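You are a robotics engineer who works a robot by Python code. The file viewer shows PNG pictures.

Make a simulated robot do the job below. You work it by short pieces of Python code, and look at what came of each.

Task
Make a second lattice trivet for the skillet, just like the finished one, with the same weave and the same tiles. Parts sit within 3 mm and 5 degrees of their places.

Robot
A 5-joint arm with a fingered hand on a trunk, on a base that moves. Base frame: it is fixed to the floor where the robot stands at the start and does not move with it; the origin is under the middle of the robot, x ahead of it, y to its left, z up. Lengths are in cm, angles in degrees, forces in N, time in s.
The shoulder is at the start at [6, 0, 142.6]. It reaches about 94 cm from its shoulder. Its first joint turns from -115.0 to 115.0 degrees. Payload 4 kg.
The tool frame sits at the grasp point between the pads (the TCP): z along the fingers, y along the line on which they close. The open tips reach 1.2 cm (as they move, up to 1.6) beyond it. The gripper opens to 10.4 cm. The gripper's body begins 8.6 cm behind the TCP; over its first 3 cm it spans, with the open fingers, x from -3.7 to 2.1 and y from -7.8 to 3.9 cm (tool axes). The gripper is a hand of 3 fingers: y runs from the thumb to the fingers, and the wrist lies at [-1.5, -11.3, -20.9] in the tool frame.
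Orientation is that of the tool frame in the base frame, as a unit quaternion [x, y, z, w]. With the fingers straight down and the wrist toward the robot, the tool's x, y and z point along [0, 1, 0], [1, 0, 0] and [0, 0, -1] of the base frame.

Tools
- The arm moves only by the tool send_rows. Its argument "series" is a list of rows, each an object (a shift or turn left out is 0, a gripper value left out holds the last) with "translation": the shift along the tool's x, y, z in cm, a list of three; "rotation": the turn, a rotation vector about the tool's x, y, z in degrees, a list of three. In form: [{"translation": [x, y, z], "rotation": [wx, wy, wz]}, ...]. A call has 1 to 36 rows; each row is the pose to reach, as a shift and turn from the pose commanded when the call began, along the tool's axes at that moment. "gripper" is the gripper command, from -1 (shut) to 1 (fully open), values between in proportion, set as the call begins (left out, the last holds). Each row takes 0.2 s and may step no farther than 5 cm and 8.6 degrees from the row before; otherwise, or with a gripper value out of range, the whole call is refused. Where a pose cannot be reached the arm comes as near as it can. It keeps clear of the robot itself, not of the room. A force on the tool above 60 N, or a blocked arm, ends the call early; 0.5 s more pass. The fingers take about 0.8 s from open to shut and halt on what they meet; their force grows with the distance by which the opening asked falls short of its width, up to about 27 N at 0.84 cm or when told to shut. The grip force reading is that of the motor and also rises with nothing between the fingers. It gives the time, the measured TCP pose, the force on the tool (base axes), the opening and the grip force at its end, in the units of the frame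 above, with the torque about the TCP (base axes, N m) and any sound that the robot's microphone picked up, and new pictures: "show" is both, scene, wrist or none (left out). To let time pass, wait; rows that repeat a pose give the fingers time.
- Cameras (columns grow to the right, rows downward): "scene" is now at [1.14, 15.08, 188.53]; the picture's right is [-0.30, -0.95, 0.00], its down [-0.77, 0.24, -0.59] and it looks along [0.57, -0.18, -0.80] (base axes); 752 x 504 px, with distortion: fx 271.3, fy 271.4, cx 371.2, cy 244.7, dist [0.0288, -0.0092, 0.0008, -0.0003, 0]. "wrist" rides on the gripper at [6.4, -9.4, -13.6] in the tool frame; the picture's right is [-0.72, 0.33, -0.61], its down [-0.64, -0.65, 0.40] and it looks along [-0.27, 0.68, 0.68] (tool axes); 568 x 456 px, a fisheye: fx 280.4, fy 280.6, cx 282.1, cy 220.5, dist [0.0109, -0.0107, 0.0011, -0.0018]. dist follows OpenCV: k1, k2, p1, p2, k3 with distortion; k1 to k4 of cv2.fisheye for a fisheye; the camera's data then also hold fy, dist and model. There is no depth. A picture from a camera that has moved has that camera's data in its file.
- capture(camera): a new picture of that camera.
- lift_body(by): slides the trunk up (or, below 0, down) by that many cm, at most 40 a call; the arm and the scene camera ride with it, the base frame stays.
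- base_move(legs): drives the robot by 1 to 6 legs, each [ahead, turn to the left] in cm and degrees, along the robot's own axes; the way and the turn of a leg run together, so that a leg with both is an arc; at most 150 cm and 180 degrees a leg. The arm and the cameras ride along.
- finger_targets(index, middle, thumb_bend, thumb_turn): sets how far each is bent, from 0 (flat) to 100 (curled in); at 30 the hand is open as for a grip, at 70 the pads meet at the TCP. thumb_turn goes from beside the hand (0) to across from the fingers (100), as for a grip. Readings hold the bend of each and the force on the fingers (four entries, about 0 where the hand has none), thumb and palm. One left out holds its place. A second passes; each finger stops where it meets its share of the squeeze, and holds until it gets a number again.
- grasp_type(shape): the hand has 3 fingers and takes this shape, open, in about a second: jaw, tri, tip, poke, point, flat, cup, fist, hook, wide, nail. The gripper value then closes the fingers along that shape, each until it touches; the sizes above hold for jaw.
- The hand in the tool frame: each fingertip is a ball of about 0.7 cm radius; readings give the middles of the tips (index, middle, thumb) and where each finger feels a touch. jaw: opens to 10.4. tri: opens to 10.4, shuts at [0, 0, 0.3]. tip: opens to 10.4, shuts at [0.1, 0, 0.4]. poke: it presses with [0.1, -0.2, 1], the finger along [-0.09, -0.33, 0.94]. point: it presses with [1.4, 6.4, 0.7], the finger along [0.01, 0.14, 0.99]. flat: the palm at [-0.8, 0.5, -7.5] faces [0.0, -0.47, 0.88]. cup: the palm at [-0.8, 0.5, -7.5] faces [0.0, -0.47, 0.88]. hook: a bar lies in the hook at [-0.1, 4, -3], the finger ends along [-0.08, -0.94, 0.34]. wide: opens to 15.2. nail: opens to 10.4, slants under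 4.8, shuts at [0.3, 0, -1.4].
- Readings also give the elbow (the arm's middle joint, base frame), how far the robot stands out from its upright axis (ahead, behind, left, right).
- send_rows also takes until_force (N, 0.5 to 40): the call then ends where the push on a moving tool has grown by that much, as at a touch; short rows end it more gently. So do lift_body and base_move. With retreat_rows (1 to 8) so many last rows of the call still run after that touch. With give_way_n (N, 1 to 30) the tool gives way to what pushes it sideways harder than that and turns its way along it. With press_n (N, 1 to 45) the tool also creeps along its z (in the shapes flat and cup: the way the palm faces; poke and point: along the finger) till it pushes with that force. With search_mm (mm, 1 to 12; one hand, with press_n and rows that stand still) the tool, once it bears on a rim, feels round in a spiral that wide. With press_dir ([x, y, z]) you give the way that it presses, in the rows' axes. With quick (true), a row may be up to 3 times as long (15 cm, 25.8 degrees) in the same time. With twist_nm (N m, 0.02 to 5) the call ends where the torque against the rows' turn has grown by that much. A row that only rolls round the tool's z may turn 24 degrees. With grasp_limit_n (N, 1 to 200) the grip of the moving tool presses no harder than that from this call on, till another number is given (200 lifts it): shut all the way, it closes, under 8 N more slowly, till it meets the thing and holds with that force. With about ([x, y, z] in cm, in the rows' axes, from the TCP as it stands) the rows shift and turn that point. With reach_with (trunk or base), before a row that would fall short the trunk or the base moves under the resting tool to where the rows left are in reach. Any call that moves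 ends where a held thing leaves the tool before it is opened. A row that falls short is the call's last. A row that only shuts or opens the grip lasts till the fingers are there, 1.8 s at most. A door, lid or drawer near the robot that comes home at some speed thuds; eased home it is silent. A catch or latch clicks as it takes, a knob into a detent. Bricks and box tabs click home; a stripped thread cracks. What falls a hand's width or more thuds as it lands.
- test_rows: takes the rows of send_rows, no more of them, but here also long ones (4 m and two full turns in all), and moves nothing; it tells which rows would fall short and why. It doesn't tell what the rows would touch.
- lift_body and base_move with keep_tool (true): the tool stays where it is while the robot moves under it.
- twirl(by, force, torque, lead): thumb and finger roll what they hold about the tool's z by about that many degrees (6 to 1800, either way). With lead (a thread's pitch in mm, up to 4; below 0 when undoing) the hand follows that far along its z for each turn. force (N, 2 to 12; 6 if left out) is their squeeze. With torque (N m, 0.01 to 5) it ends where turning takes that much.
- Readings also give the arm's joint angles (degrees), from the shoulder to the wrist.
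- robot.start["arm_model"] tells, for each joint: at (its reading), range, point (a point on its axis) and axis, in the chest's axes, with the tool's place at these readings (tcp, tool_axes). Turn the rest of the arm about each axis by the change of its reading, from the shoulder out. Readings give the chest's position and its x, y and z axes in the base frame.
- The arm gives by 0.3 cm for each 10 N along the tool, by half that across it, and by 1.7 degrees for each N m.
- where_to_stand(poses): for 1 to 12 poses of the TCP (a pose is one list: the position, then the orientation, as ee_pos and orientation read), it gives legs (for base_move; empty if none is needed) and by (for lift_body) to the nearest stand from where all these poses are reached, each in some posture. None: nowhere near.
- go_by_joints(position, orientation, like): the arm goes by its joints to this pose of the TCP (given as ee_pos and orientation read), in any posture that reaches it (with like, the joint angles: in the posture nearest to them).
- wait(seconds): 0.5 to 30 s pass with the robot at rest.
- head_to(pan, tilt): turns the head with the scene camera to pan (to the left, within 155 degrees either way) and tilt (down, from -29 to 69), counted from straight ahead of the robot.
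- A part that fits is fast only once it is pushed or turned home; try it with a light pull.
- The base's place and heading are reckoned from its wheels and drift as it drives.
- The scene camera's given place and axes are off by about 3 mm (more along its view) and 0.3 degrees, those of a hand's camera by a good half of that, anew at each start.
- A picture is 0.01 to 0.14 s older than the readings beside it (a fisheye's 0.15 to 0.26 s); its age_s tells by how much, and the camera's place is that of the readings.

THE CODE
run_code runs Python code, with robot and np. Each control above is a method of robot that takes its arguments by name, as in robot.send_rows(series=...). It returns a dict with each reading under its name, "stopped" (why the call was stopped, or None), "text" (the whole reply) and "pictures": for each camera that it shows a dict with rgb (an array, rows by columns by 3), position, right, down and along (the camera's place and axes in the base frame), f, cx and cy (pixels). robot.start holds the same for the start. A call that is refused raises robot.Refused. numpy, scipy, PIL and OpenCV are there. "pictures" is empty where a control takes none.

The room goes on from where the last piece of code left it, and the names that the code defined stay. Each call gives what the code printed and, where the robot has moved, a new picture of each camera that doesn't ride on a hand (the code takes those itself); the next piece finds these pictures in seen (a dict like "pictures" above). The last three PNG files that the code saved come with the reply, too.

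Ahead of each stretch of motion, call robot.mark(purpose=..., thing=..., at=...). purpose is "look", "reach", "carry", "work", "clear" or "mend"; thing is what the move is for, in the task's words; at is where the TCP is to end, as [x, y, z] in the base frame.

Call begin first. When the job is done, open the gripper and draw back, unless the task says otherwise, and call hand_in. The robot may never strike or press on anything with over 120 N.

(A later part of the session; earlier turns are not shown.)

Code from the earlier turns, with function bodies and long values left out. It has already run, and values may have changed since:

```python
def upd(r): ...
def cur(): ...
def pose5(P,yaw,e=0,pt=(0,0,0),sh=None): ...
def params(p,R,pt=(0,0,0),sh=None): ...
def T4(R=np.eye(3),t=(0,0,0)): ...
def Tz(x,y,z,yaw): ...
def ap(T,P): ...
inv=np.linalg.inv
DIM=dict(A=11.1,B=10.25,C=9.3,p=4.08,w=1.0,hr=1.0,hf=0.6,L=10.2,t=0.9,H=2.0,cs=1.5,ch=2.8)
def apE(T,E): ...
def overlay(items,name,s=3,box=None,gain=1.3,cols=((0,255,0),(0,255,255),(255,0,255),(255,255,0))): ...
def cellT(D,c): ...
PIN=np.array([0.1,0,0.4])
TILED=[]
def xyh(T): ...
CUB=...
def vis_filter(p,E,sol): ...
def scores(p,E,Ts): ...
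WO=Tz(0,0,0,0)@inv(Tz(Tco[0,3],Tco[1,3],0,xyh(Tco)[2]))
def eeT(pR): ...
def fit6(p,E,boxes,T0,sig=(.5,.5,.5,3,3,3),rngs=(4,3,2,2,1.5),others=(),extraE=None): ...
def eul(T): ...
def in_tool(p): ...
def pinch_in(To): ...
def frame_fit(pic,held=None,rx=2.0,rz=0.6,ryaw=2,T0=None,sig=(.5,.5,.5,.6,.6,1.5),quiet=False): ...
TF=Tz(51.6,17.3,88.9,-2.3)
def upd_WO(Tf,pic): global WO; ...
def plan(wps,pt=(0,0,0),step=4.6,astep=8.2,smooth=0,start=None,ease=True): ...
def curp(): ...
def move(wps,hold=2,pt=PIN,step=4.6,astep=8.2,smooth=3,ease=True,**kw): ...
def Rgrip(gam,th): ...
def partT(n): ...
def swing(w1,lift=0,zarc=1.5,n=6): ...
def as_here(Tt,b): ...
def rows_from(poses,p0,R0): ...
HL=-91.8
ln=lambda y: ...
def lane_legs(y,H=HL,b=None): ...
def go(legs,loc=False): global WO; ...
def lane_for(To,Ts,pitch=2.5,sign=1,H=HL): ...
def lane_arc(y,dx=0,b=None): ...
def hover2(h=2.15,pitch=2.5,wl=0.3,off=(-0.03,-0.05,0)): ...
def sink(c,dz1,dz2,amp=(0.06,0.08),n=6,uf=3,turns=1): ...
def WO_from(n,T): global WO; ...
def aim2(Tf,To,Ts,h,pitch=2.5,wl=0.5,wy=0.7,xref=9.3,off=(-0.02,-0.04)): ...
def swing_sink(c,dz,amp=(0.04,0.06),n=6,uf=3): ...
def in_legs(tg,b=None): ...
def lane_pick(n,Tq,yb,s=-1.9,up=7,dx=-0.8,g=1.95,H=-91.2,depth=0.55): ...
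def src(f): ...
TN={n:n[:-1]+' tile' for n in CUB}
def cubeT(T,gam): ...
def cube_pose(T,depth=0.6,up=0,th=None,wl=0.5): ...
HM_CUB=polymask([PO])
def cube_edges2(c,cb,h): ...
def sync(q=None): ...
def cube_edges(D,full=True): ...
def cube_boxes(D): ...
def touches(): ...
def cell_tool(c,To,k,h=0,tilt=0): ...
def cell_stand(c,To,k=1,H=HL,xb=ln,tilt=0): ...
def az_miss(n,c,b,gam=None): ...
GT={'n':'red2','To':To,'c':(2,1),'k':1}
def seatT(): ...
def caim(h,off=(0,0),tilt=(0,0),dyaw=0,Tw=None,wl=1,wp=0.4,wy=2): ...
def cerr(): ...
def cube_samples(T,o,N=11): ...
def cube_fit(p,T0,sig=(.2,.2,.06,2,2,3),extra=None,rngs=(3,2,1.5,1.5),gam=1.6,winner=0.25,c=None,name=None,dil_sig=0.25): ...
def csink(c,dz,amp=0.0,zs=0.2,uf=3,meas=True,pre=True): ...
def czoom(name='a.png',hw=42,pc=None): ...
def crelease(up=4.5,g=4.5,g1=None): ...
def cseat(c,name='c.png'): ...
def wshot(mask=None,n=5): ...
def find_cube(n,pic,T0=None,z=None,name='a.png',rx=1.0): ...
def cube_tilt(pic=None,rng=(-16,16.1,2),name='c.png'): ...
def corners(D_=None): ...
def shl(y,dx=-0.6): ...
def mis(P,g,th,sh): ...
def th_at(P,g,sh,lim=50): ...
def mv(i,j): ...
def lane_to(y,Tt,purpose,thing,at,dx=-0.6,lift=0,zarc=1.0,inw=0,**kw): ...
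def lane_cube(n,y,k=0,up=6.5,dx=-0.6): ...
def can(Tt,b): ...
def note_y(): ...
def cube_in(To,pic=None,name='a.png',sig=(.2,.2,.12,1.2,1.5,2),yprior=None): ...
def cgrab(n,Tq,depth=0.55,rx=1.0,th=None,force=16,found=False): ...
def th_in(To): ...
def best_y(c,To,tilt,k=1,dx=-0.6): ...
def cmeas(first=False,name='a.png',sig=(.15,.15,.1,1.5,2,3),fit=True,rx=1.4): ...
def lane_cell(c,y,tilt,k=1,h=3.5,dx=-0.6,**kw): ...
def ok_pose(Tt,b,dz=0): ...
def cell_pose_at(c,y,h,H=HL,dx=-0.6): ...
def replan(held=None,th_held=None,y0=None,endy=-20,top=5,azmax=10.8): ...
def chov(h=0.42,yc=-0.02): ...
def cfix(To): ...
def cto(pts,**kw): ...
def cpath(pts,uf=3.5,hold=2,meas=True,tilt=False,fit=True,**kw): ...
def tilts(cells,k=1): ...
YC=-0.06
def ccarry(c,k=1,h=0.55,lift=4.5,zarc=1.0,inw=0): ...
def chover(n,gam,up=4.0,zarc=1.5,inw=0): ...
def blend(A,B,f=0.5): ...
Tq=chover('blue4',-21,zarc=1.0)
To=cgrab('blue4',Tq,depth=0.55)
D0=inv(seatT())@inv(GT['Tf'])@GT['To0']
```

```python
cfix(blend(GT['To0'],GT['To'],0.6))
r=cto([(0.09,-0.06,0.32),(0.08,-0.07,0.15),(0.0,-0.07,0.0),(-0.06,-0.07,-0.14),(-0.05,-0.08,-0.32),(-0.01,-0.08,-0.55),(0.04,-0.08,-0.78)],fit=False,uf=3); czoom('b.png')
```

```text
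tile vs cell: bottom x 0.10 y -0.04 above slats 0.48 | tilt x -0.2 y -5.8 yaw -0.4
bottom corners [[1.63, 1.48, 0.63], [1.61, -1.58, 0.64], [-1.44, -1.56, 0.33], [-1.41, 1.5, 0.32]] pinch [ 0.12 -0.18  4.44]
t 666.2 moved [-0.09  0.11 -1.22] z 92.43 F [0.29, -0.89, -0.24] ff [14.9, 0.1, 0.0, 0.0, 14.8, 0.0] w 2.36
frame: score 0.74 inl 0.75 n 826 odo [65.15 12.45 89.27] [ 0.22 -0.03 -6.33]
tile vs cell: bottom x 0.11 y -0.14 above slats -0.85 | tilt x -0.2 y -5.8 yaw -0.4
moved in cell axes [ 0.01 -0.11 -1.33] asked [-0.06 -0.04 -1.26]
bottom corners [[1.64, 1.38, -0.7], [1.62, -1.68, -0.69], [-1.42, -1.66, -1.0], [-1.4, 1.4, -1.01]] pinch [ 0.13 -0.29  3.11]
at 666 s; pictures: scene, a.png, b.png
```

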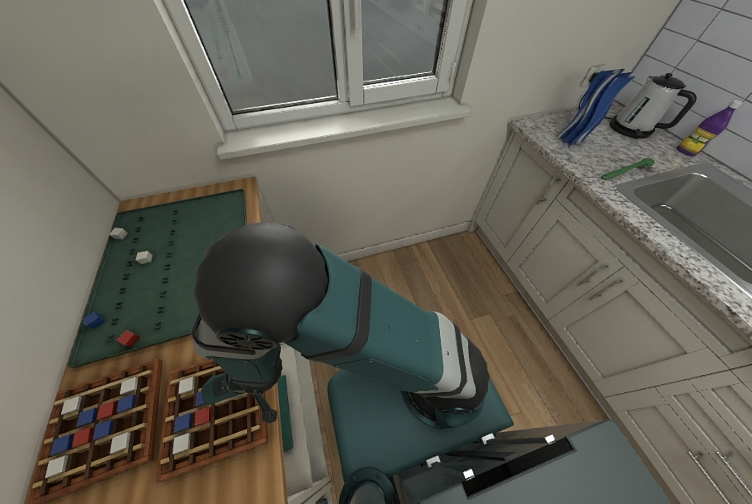

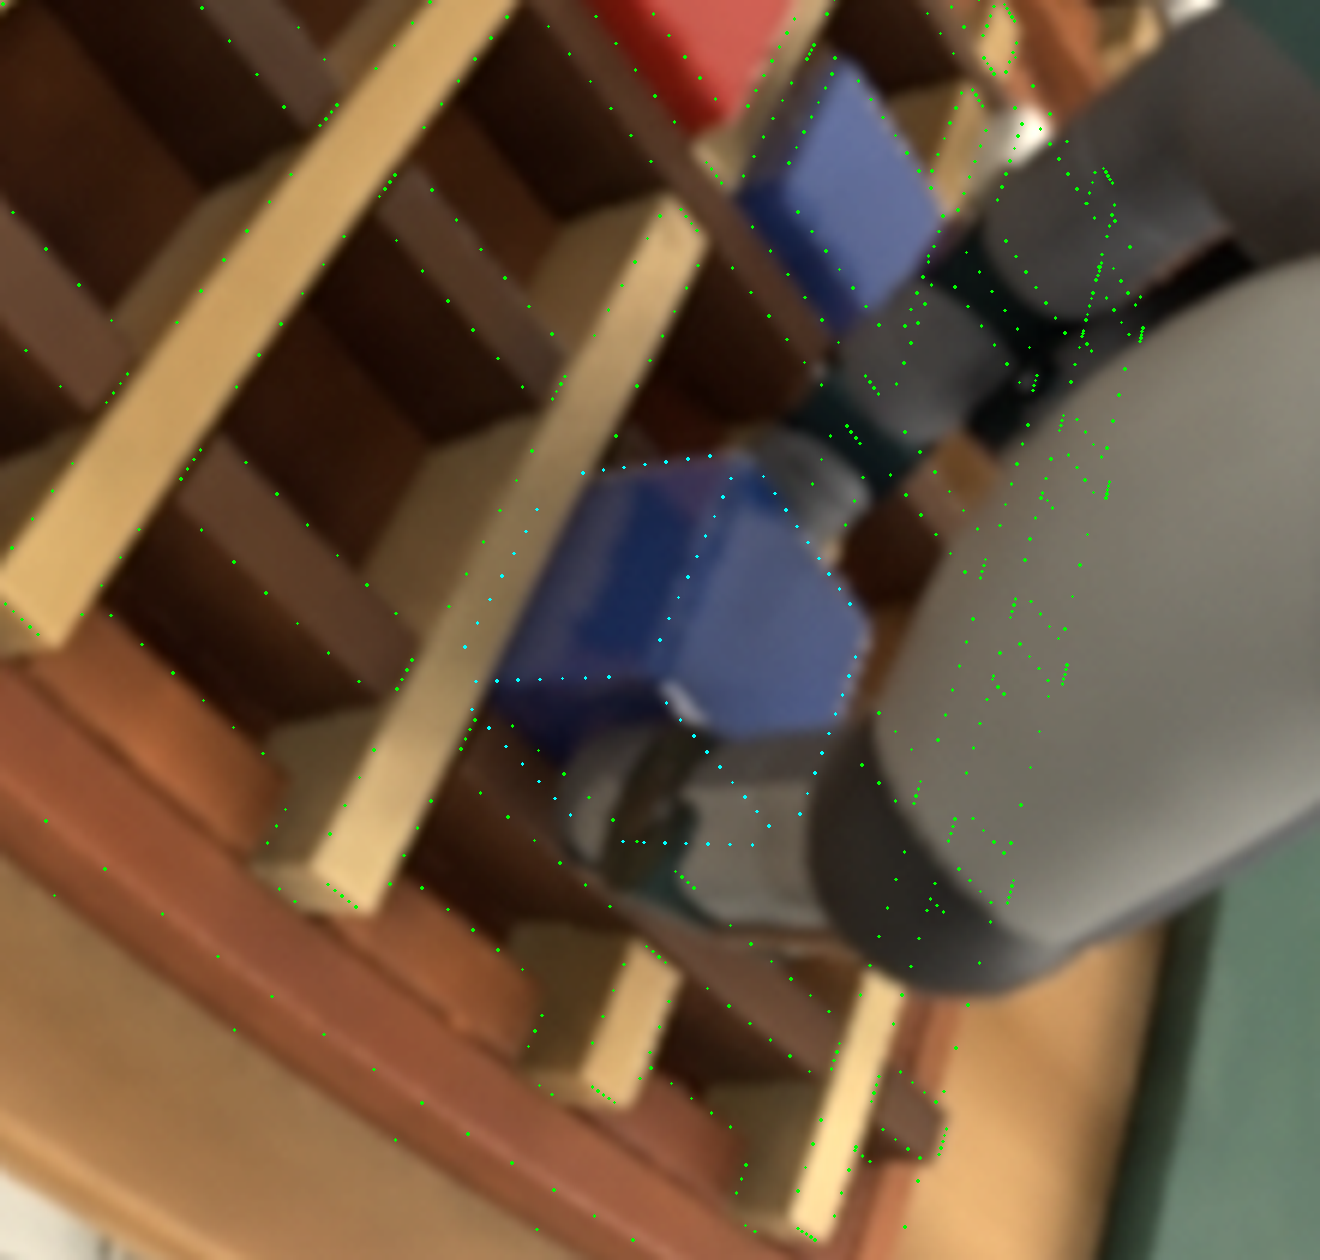

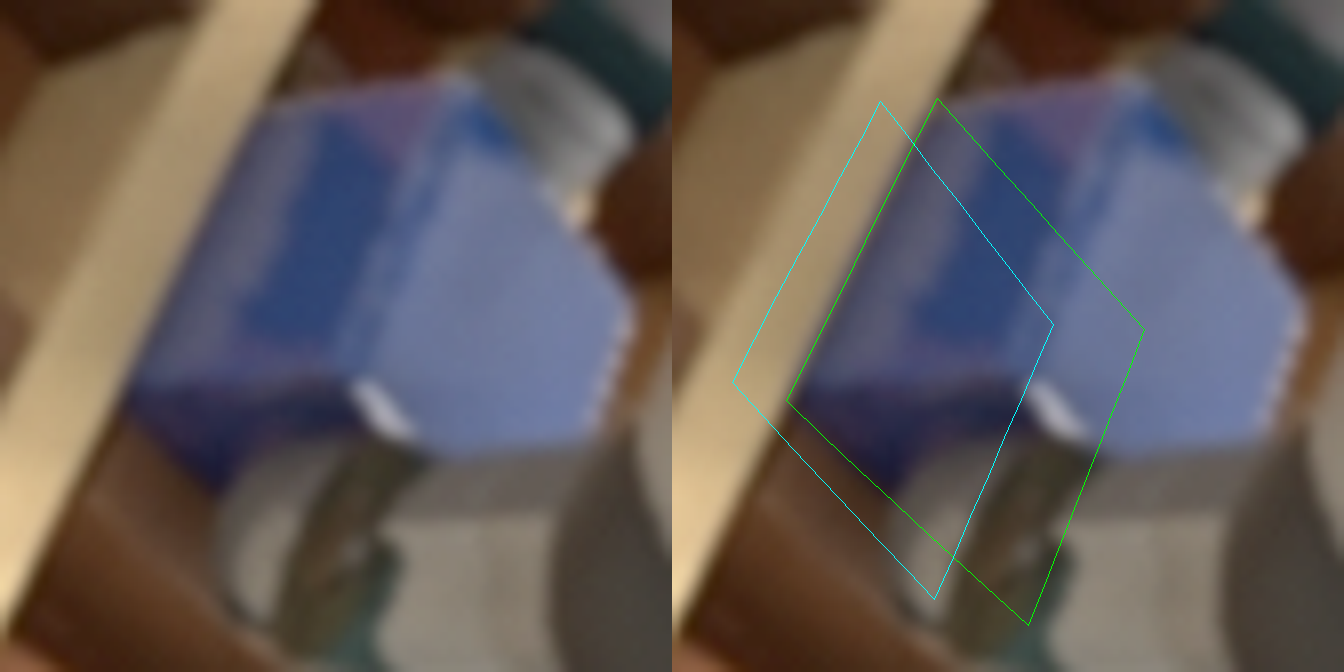

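```python
def cseat(c,name='c.png'):
    pic=wshot(HM_CUB); Tf,mf=frame_fit(pic,None,rx=0.4,rz=0.3,ryaw=0); upd_WO(Tf,pic); p=in_tool(pic); m_=[]
    for q in TILED:
        Tc_=Tf@cellT(DIM,q); E=cube_edges(DIM,False); oth=[s for s in mf[0][2] if np.linalg.norm((inv(Tc_)@s[0])[:3,3])>0.1 or len(s[1])>1]; zs=np.arange(-.2,2.01,.1)
        Ev=apE(inv(Tc_),vis_filter(p,apE(Tc_,E),oth+[(Tc_,cube_boxes(DIM))]))
        if len(Ev)<12: continue
        s=scores(p,Ev,[Tc_@Tz(0,0,z,0) for z in zs]); z0=zs[s.argmax()] if q==c else 0
        T,info,m=fit6(p,E,cube_boxes(DIM),Tc_@Tz(0,0,z0,0),sig=(.05,.05,.3,1,1,1),rngs=(2,1.5,1.5),others=oth); D_=inv(Tc_)@T; m_+=m if q==c else []
        print('tile',q,'offset',D_[:3,3],'angles',eul(D_),'score %.2f inl %.2f n %d'%(s.max(),info['inl'],info['n']))
        if q==c: zc=D_[2,3]
    overlay(mf+m_,name,gain=1.4)
    if zc>0.4: raise Exception('tile not down?')
    return pic
pic=crelease()
Tq=cubeT(partT('red1'),-42+xyh(inv(WO))[2]); w=cube_pose(Tq); w=cube_pose(Tq,up=4)
```

```text
base true [  4.04  39.08 -92.37] frame z 89.27
t 667.4 None w 4.48 gf 0.0 ff [0.1, 0.0, 0.0, 0.0, 0.0, 0.1] tips [[0.01, 2.89, 0.38], [-0.9, -0.35, -4.96], [-0.04, -3.17, 0.36]] F [-0.26, -0.36, -0.08]
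t 668.5 rows 4 at [59.17 11.05 96.92] err [-0.08 -0.16  0.05] yaw -0.02 e -0.09 F [0.3, 0.6, 0.4] ff [0.0, 0.0, 0.0, 0.0, 0.0, 0.0] w 4.49
frame: score 0.76 inl 0.80 n 1092 odo [65.15 12.47 89.59] [ 0.26  0.13 -6.36]
base true [  4.03  39.03 -92.34] frame z 89.59
tile (2, 1) offset [-0.    0.01  0.03] angles [ 0.04 -0.95  0.2 ] score 0.74 inl 0.85 n 27
tile (3, 3) offset [0.01 0.02 0.11] angles [-0.57 -0.27  0.15] score 0.84 inl 0.88 n 16
tile (2, 2) offset [-0.   -0.    0.05] angles [ 0.41 -0.79 -0.07] score 0.81 inl 0.68 n 28
tile (3, 0) offset [-0.01 -0.01  0.06] angles [ 0.07 -0.97  0.21] score 0.96 inl 1.00 n 28
tile (3, 1) offset [0.   0.   0.15] angles [ 0.12 -0.41  0.05] score 0.78 inl 0.82 n 28
tile (0, 2) offset [0.02 0.02 0.07] angles [ 0.02 -0.04  0.11] score 0.78 inl 0.50 n 28
theta 11.0 (free 11.0) err [-0. -0.  0.] wrist dist 68.7 [ 85.59 -14.08  90.41]
theta 11.0 (free 11.0) err [-0. -0.  0.] wrist dist 68.3 [ 85.59 -14.08  90.41]
at 669 s; pictures: scene, c.png
```

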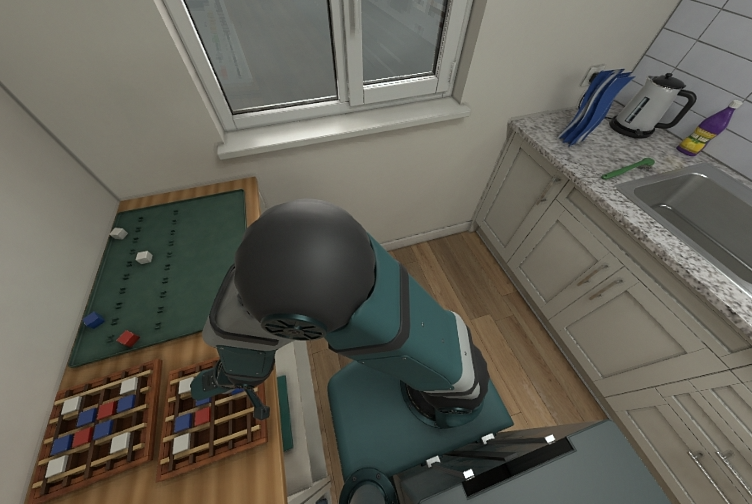

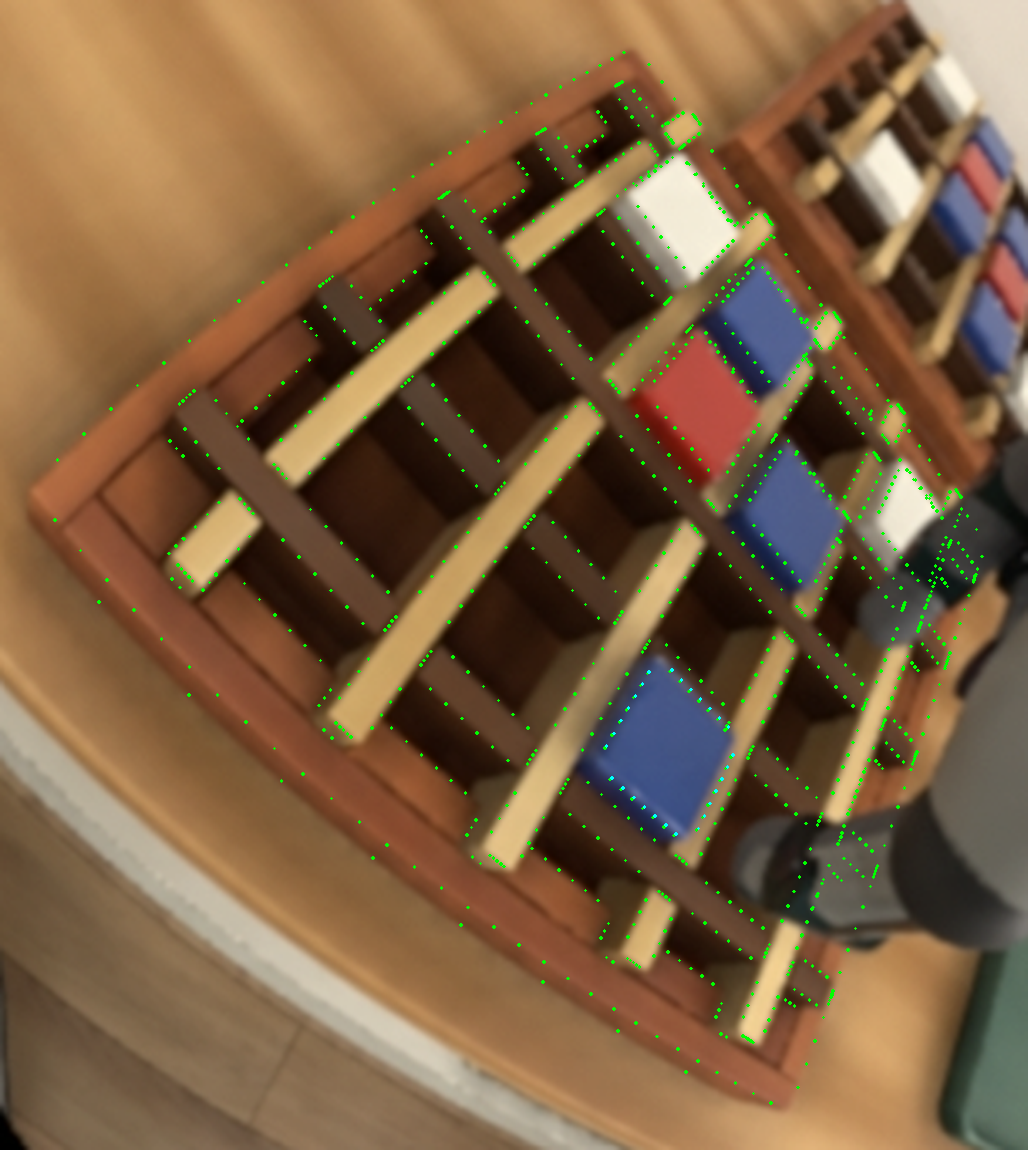

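```python
Tq=chover('red1',-42,zarc=1.0)
pic=wshot(HM_CUB); Tq=find_cube('red1',pic,Tq)
T_=find_cube('blue2',pic,name='c.png'); print(cube_pose(Tq,depth=0.48))
```

```text
theta 11.0 (free 11.0) err [-0. -0.  0.] wrist dist 68.3 [ 85.59 -14.08  90.41]
t 671.6 rows 12 at [ 85.84 -14.07  94.53] err [0.25 0.   0.12] yaw 0.08 e 0.01 F [1.1, -0.2, 1.5] ff [0.0, 0.0, 0.0, 0.1, 0.1, 0.0] w 4.49
red1 score 0.71 inl 0.88 n 43 [ 85.42 -13.63  88.68] [-0.05  0.04 41.81] moved [0.18 0.44 0.32]
  on the mat: [ 85.44 -13.81  88.38] yaw 41.6 inl 0.67 n 59 true [73.71 -7.48 45.65]
blue2 score 0.64 inl 0.71 n 70 [ 94.92 -23.72  88.39] [-0.09 -0.06 25.73] moved [0.13 0.31 0.03]
  on the mat: [ 94.94 -23.7   88.37] yaw 27.3 inl 0.54 n 98 true [ 83.88 -16.67  31.36]
theta 12.4 (free 12.4) err [-0. -0.  0.] wrist dist 68.2 [ 85.44 -13.81  90.55]
(array([ 85.44, -13.81,  90.55]), np.float64(-55.978029918604875), np.float64(39.98691816286994))
at 672 s; pictures: scene, a.png, c.png
```

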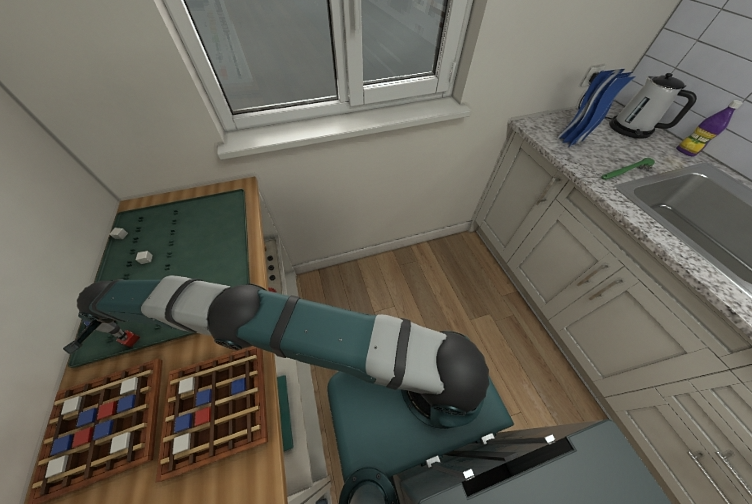

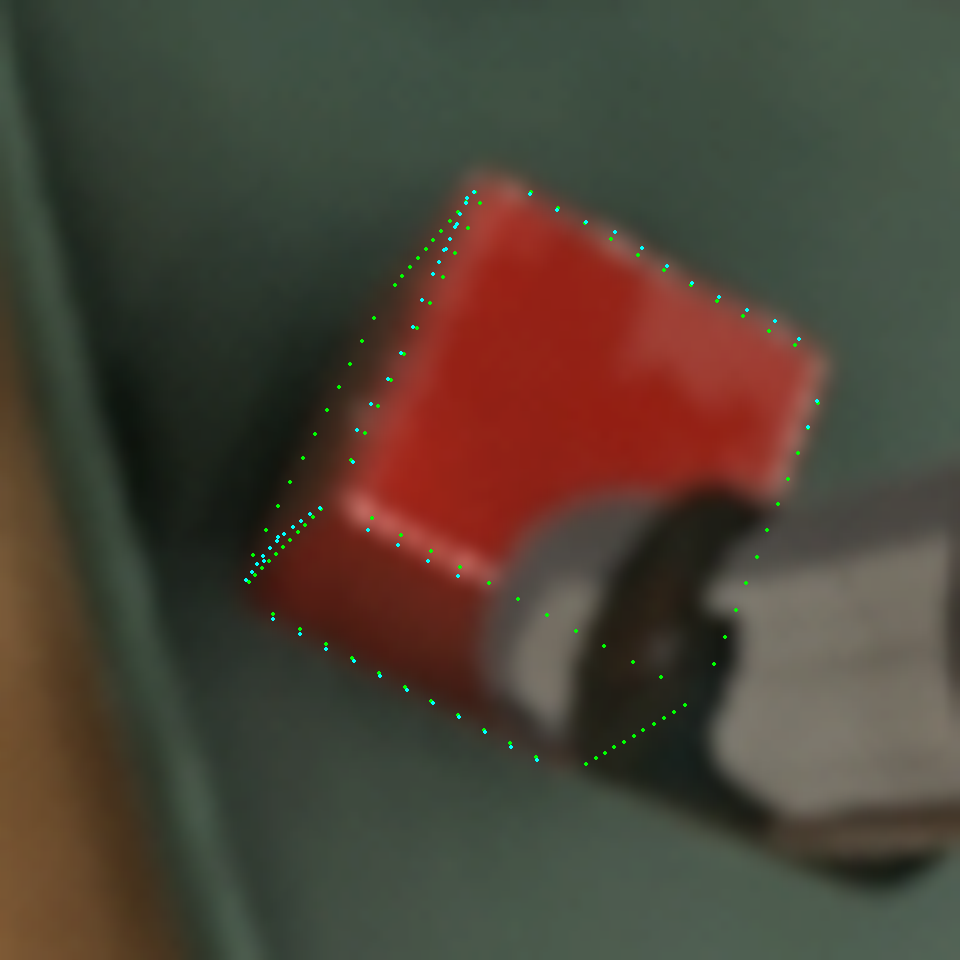

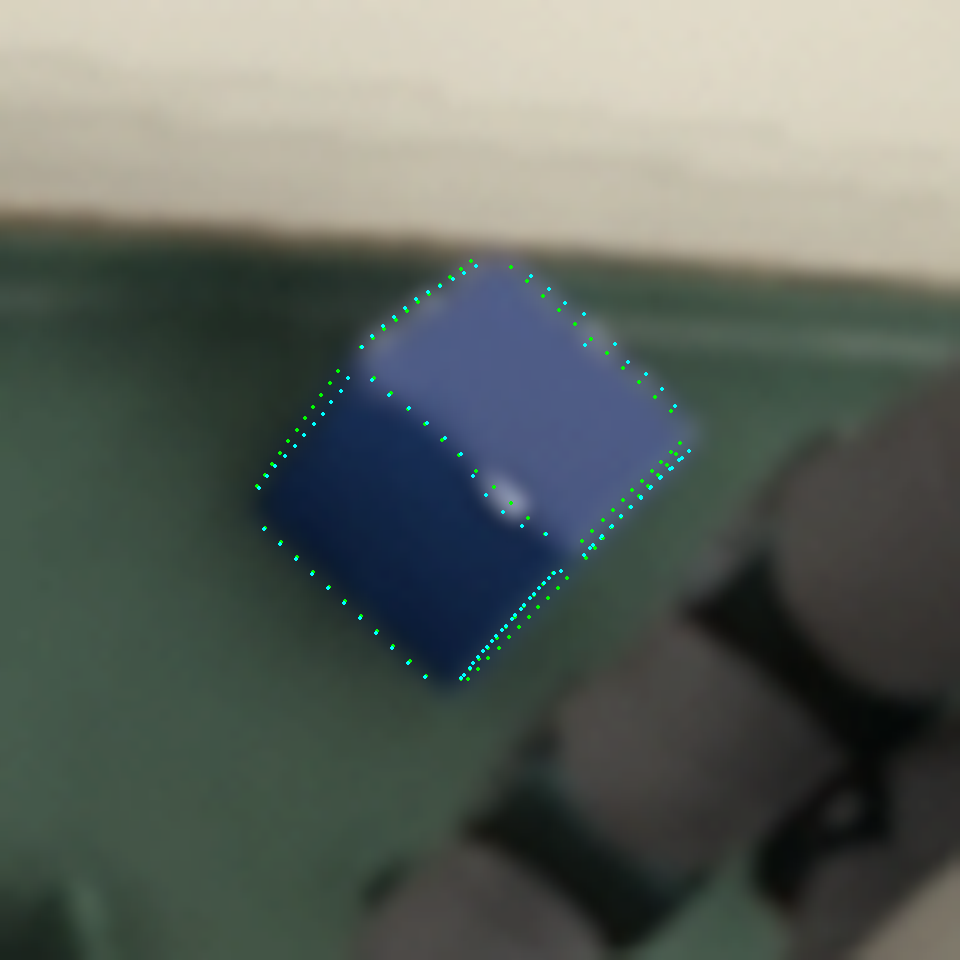

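```python
CUB['blue2']=list(xyh(WO@T_)); PW=pic
def cgrab(n,Tq,depth=0.55,rx=1.0,th=None,force=16,found=False,uf=3):
    if not found: pic=wshot(HM_CUB); Tq=find_cube(n,pic,Tq,rx=rx,name='a.png')
    w=cube_pose(Tq,depth=depth,th=th); P=params(*cur(),PIN)[0]
    if np.linalg.norm((w[0]-P)[:2])>2.5: raise Exception('far off')
    robot.mark(purpose='reach',thing=TN[n],at=list(w[0]))
    pre=[(np.r_[w[0][:2],w[0][2]+1.8],w[1],w[2])] if np.linalg.norm((w[0]-P)[:2])>0.35 else []
    r=move(pre+[w],hold=1,step=1.0,until_force=uf,smooth=0.8)
    if r['stopped']: raise Exception('touched on the way down')
    pic=wshot(HM_CUB); To,info=cube_fit(in_tool(pic),inv(eeT(pose5(*w,PIN)))@Tq,sig=(.2,.2,.12,.3,.3,1),gam=1.4,c=np.array([0,0,1.3]),dil_sig=0.12); c=pinch_in(To); print('straddle',c,'inl %.2f'%info['inl'])
    if np.abs(c[:2]).max()>0.55 or abs(c[2]-DIM['ch']+depth)>0.45: raise Exception('off')
    dz=DIM['ch']-depth-c[2]; d=To[:3,:3]@np.array([0,0,dz if dz<-0.1 else max(0,dz-0.1)])
    r=upd(robot.send_rows(series=[{'translation':[float(v) for v in d],'rotation':[0,0,0]}]*3,gripper=-1,grasp_limit_n=force)); print('grip',r['grip_width'],r['finger forces'],r['touch'])
    GT.clear(); To,_,_=cube_in(T4(t=-d)@To,name='b.png',sig=(.15,.2,.1,.5,.5,1.5)); GT.update(n=n,To=To,To0=To); return To
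To=cgrab('red1',Tq,depth=0.42,found=True,uf=4)
for t in (0,3,5,6): best_y((1,2),To,t,dx=0.1)
```

```text
theta 12.4 (free 12.4) err [-0. -0.  0.] wrist dist 68.2 [ 85.44 -13.81  90.61]
t 673.8 rows 8 at [ 85.46 -13.73  90.57] err [ 0.02  0.08 -0.04] yaw -0.08 e -0.21 F [-0.5, -0.5, -0.8] ff [0.0, 0.1, 0.1, 0.0, 0.0, 0.0] w 4.49
straddle [0.03 0.01 2.11] inl 0.91
grip 2.52 [14.3, 0.0, 0.0, 0.1, 14.2, 0.0] [[-0.02, 1.3, 0.39], None, [0.04, -1.79, 0.35]]
in hand: inl 0.91 n 45 dil 0.17 pinch in tile [ 0.06 -0.24  2.09] angles [ 0.22 -0.02 42.15] ys [-0.23]
(1, 2) tilt 0 y 10.9 [ 35. 132. -25.   9.  20.  35.]
(1, 2) tilt 3 y 14.3 [ 35. 132. -24.   6.  15.  34.]
(1, 2) tilt 5 y 16.5 [ 35. 133. -24.   3.  12.  34.]
(1, 2) tilt 6 y 17.7 [ 35. 133. -24.   2.  10.  34.]
at 676 s; pictures: scene, b.png
```

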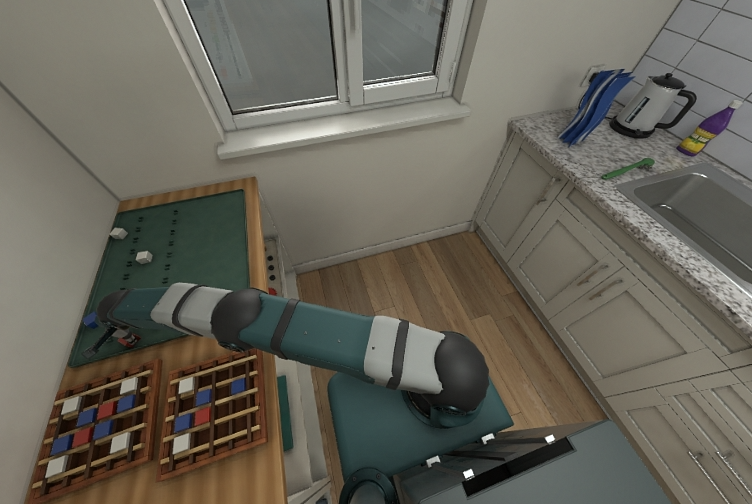

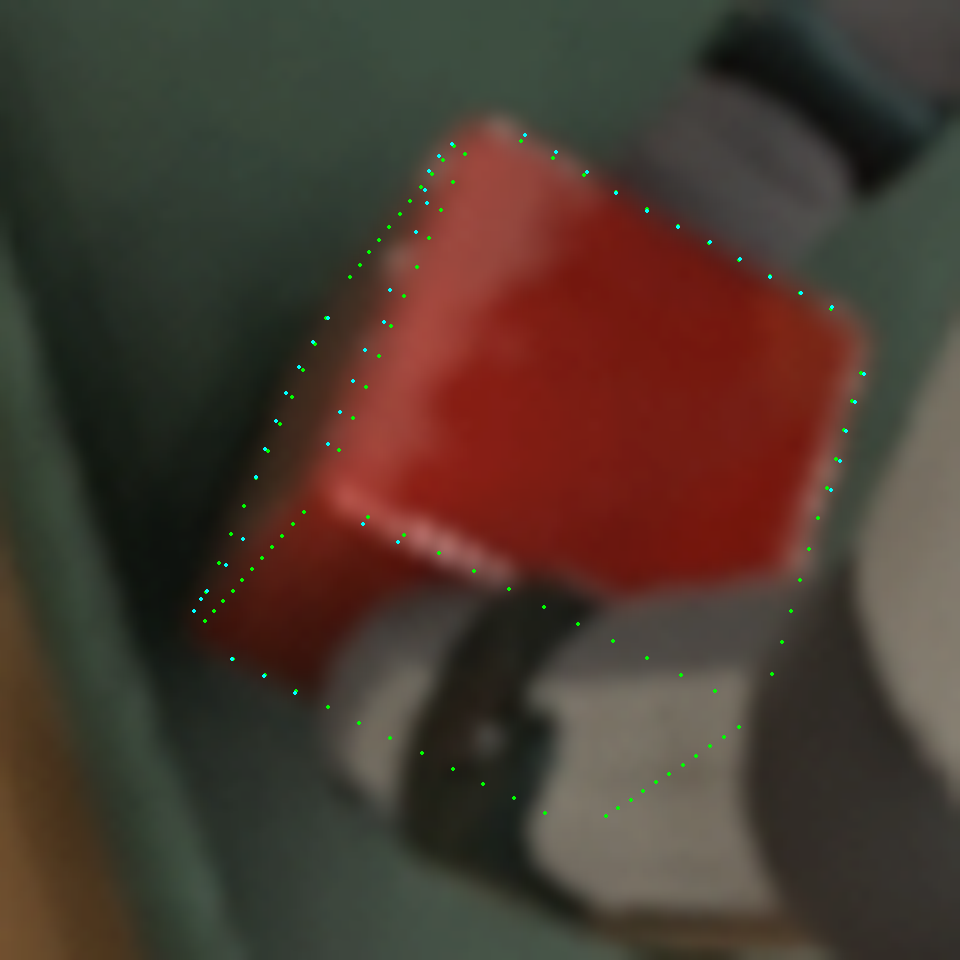

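```python
def lane_cell(c,y,tilt,k=1,h=3.5,dx=0.1,lift=5,**kw):
    GT.update(c=c,k=k); p_,R_=cell_tool(c,GT['To'],k,h=h,tilt=tilt)
    lane_to(y,T4(R_,p_),'carry',TN[GT['n']],ap(TF@cellT(DIM,c),[0,0,3]),dx=dx,lift=lift,zarc=1.0,**kw)
    cmeas(first=True,rx=2.0); upd_WO(GT['Tf'],GT['pic']); GT['To1']=GT['To']
def both():
    for k in ('To0','To1'):
        D0=inv(seatT())@inv(GT['Tf'])@GT[k]; print('by',k,D0[:3,3]-[0,0,DIM['H']],eul(D0))
    cube_in(GT['To'],GT['pic'],name='c.png'); czoom('b.png')
lane_cell((1,2),16.0,4.6)
chov(h=0.55,yc=YC); both()
```

```text
arc [23.04  2.02] [  3.5   16.   -90.32]
t 679.3 rows 16 at [65.06 32.17 96.48] err [-0.14 -0.05 -0.21] yaw 0.27 e 0.10 F [-0.5, 0.3, -0.4] ff [14.2, 0.0, 0.1, 0.1, 14.1, 0.0] w 2.51
legs [[23.0, 2.0]] stopped None plan [  3.5   16.   -90.32] odo [  3.52  16.6  -90.24]
loc score 0.35 inl 0.69 base true [  3.59  16.74 -90.35]
in hand: inl 0.90 n 64 dil 0.35 pinch in tile [ 0.03 -0.23  2.08] angles [-0.15  5.51 82.46] ys [-0.23 -0.19]
frame: score 0.80 inl 0.78 n 974 odo [65.08 12.51 89.17] [-0.   -0.05 -6.48]
tile vs cell: bottom x -0.19 y -0.02 above slats 3.29 | tilt x -0.1 y 5.5 yaw -1.1
base true [  3.59  16.47 -90.12] frame z 89.17
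aim: tilt x -0.0 y 6.0 yaw -0.0, wrist dist 34.4
t 682.8 rows 6 at [63.19 10.76 93.8 ] err [ 0.02 -0.09  0.06] yaw -0.41 e 0.02 F [-0.6, -0.4, -0.7] ff [14.2, 0.1, 0.1, 0.0, 14.1, 0.1] w 2.51
in hand: inl 0.98 n 62 dil 0.32 pinch in tile [ 0.03 -0.24  2.09] angles [-0.21  5.94 83.34] ys [-0.23 -0.19 -0.22]
frame: score 0.79 inl 0.78 n 950 odo [65.11 12.51 88.99] [-0.1   0.02 -6.43]
tile vs cell: bottom x -0.15 y -0.09 above slats 0.56 | tilt x -0.2 y 5.8 yaw -0.2
bottom corners [[1.38, 1.44, 0.4], [1.36, -1.62, 0.41], [-1.68, -1.61, 0.72], [-1.67, 1.45, 0.71]] pinch [ 0.09 -0.32  4.59]
by To0 [-0.16 -0.08  0.56] [0.1  5.17 0.6 ]
by To1 [-0.15 -0.08  0.57] [ 0.04  5.83 -0.48]
in hand: inl 0.98 n 62 dil 0.33 pinch in tile [ 0.03 -0.24  2.09] angles [-0.32  5.94 83.35] ys [-0.23 -0.19 -0.22]
at 683 s; pictures: scene, a.png, c.png, b.png
```

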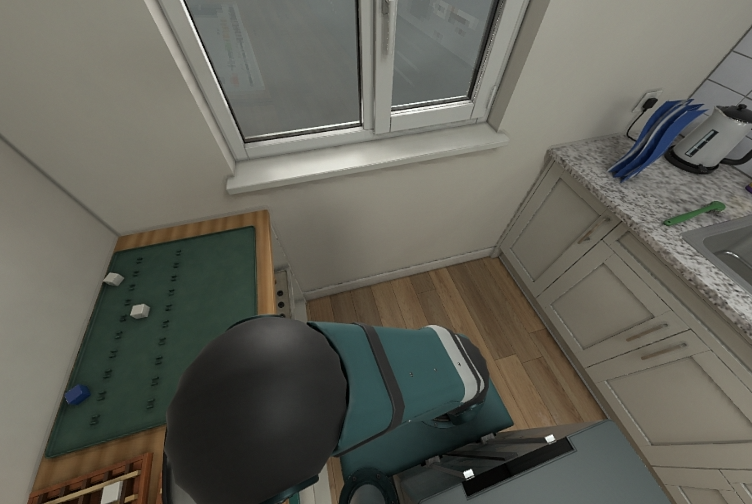

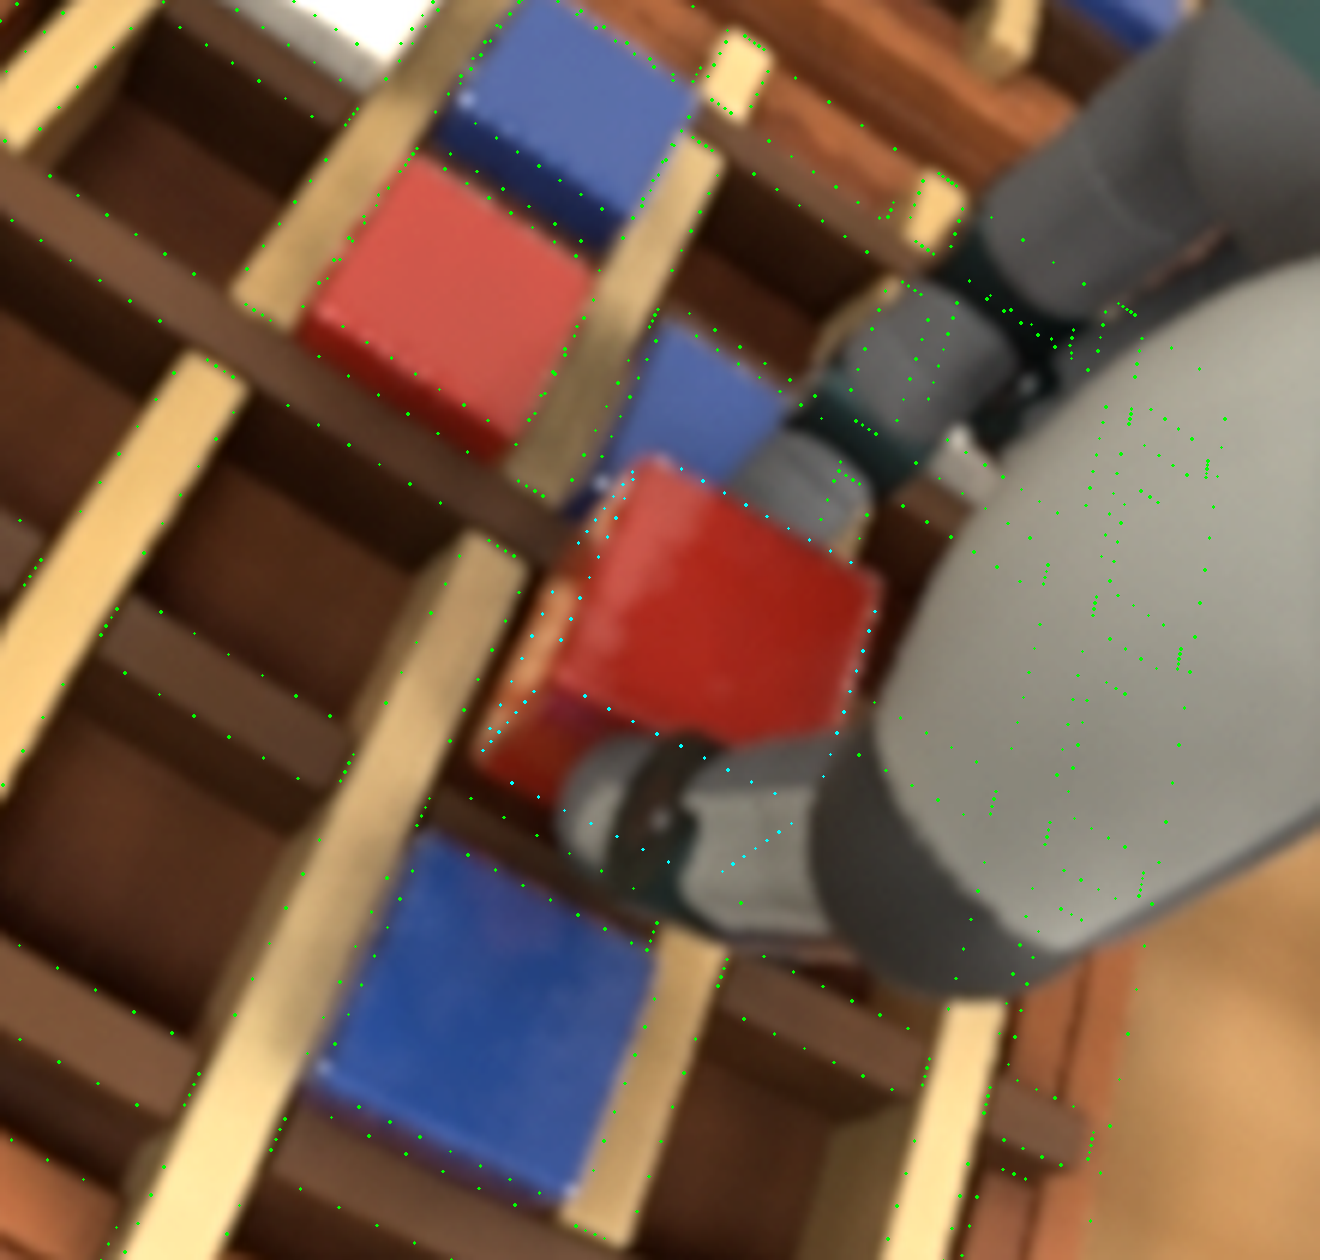

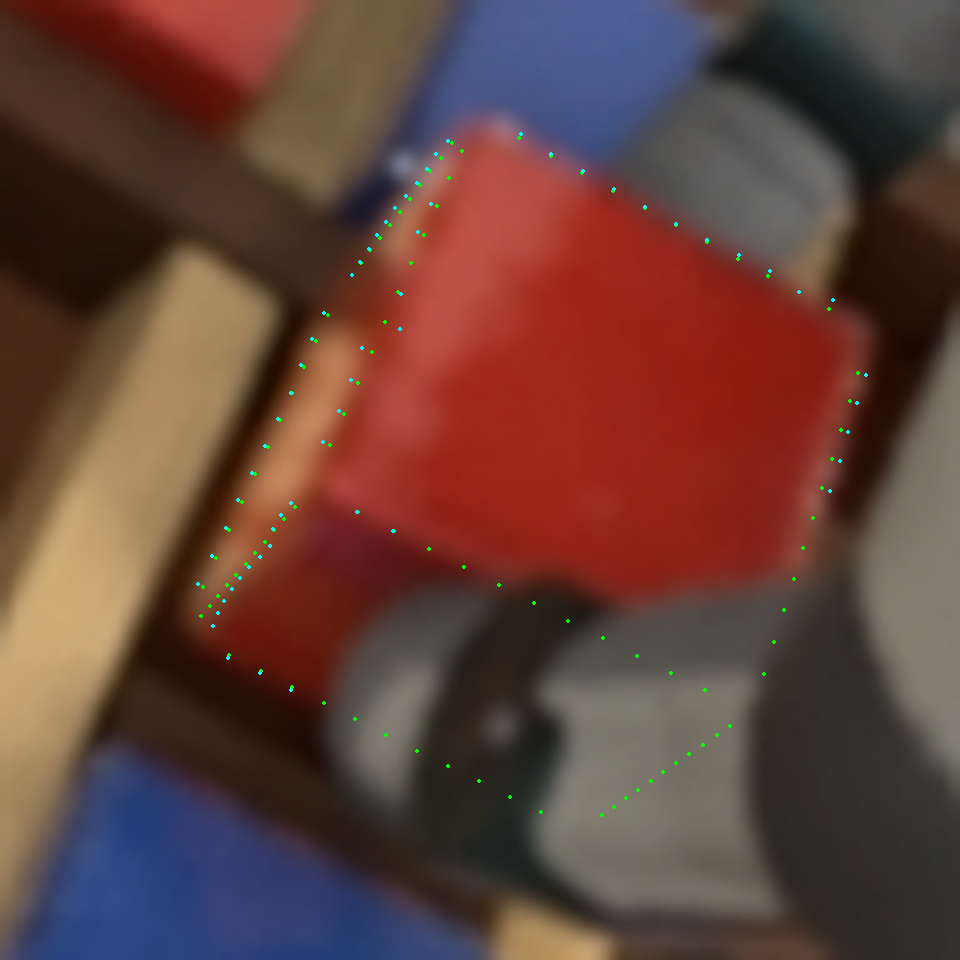

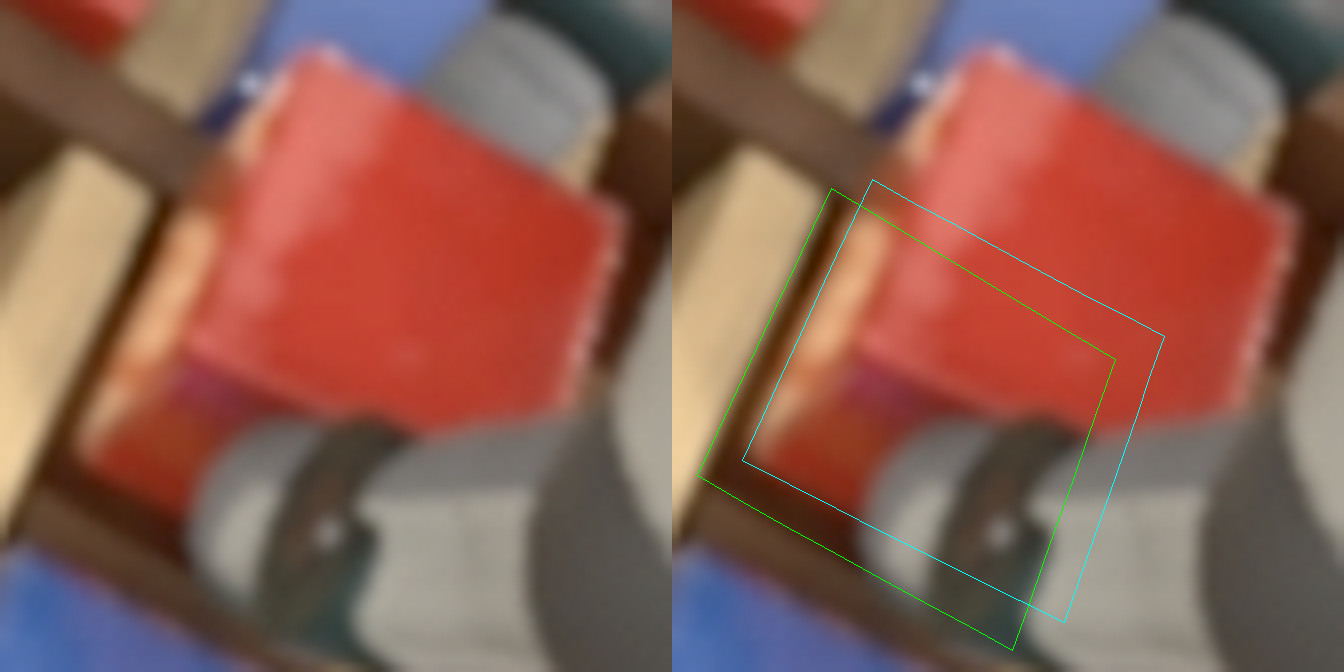

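```python
r=cto([(-0.11,-0.07,0.36),(-0.08,-0.07,0.15),(0.0,-0.07,0.0),(0.06,-0.07,-0.14),(0.04,-0.08,-0.32),(-0.02,-0.08,-0.5)],fit=False,uf=3); czoom('b.png')
```

```text
t 684.6 moved [ 0.08  0.07 -0.83] z 92.76 F [-0.25, 0.31, -0.01] ff [14.1, 0.0, 0.0, 0.0, 14.5, 0.1] w 2.51
frame: score 0.78 inl 0.75 n 941 odo [65.22 12.66 89.18] [ 0.03  0.01 -6.52]
tile vs cell: bottom x -0.14 y -0.09 above slats -0.44 | tilt x -0.2 y 6.1 yaw 0.1
moved in cell axes [ 0.02 -0.   -1.  ] asked [ 0.13  0.01 -1.06]
bottom corners [[1.38, 1.44, -0.61], [1.38, -1.62, -0.6], [-1.66, -1.62, -0.27], [-1.66, 1.44, -0.29]] pinch [ 0.11 -0.32  3.59]
at 685 s; pictures: scene, a.png, b.png
```

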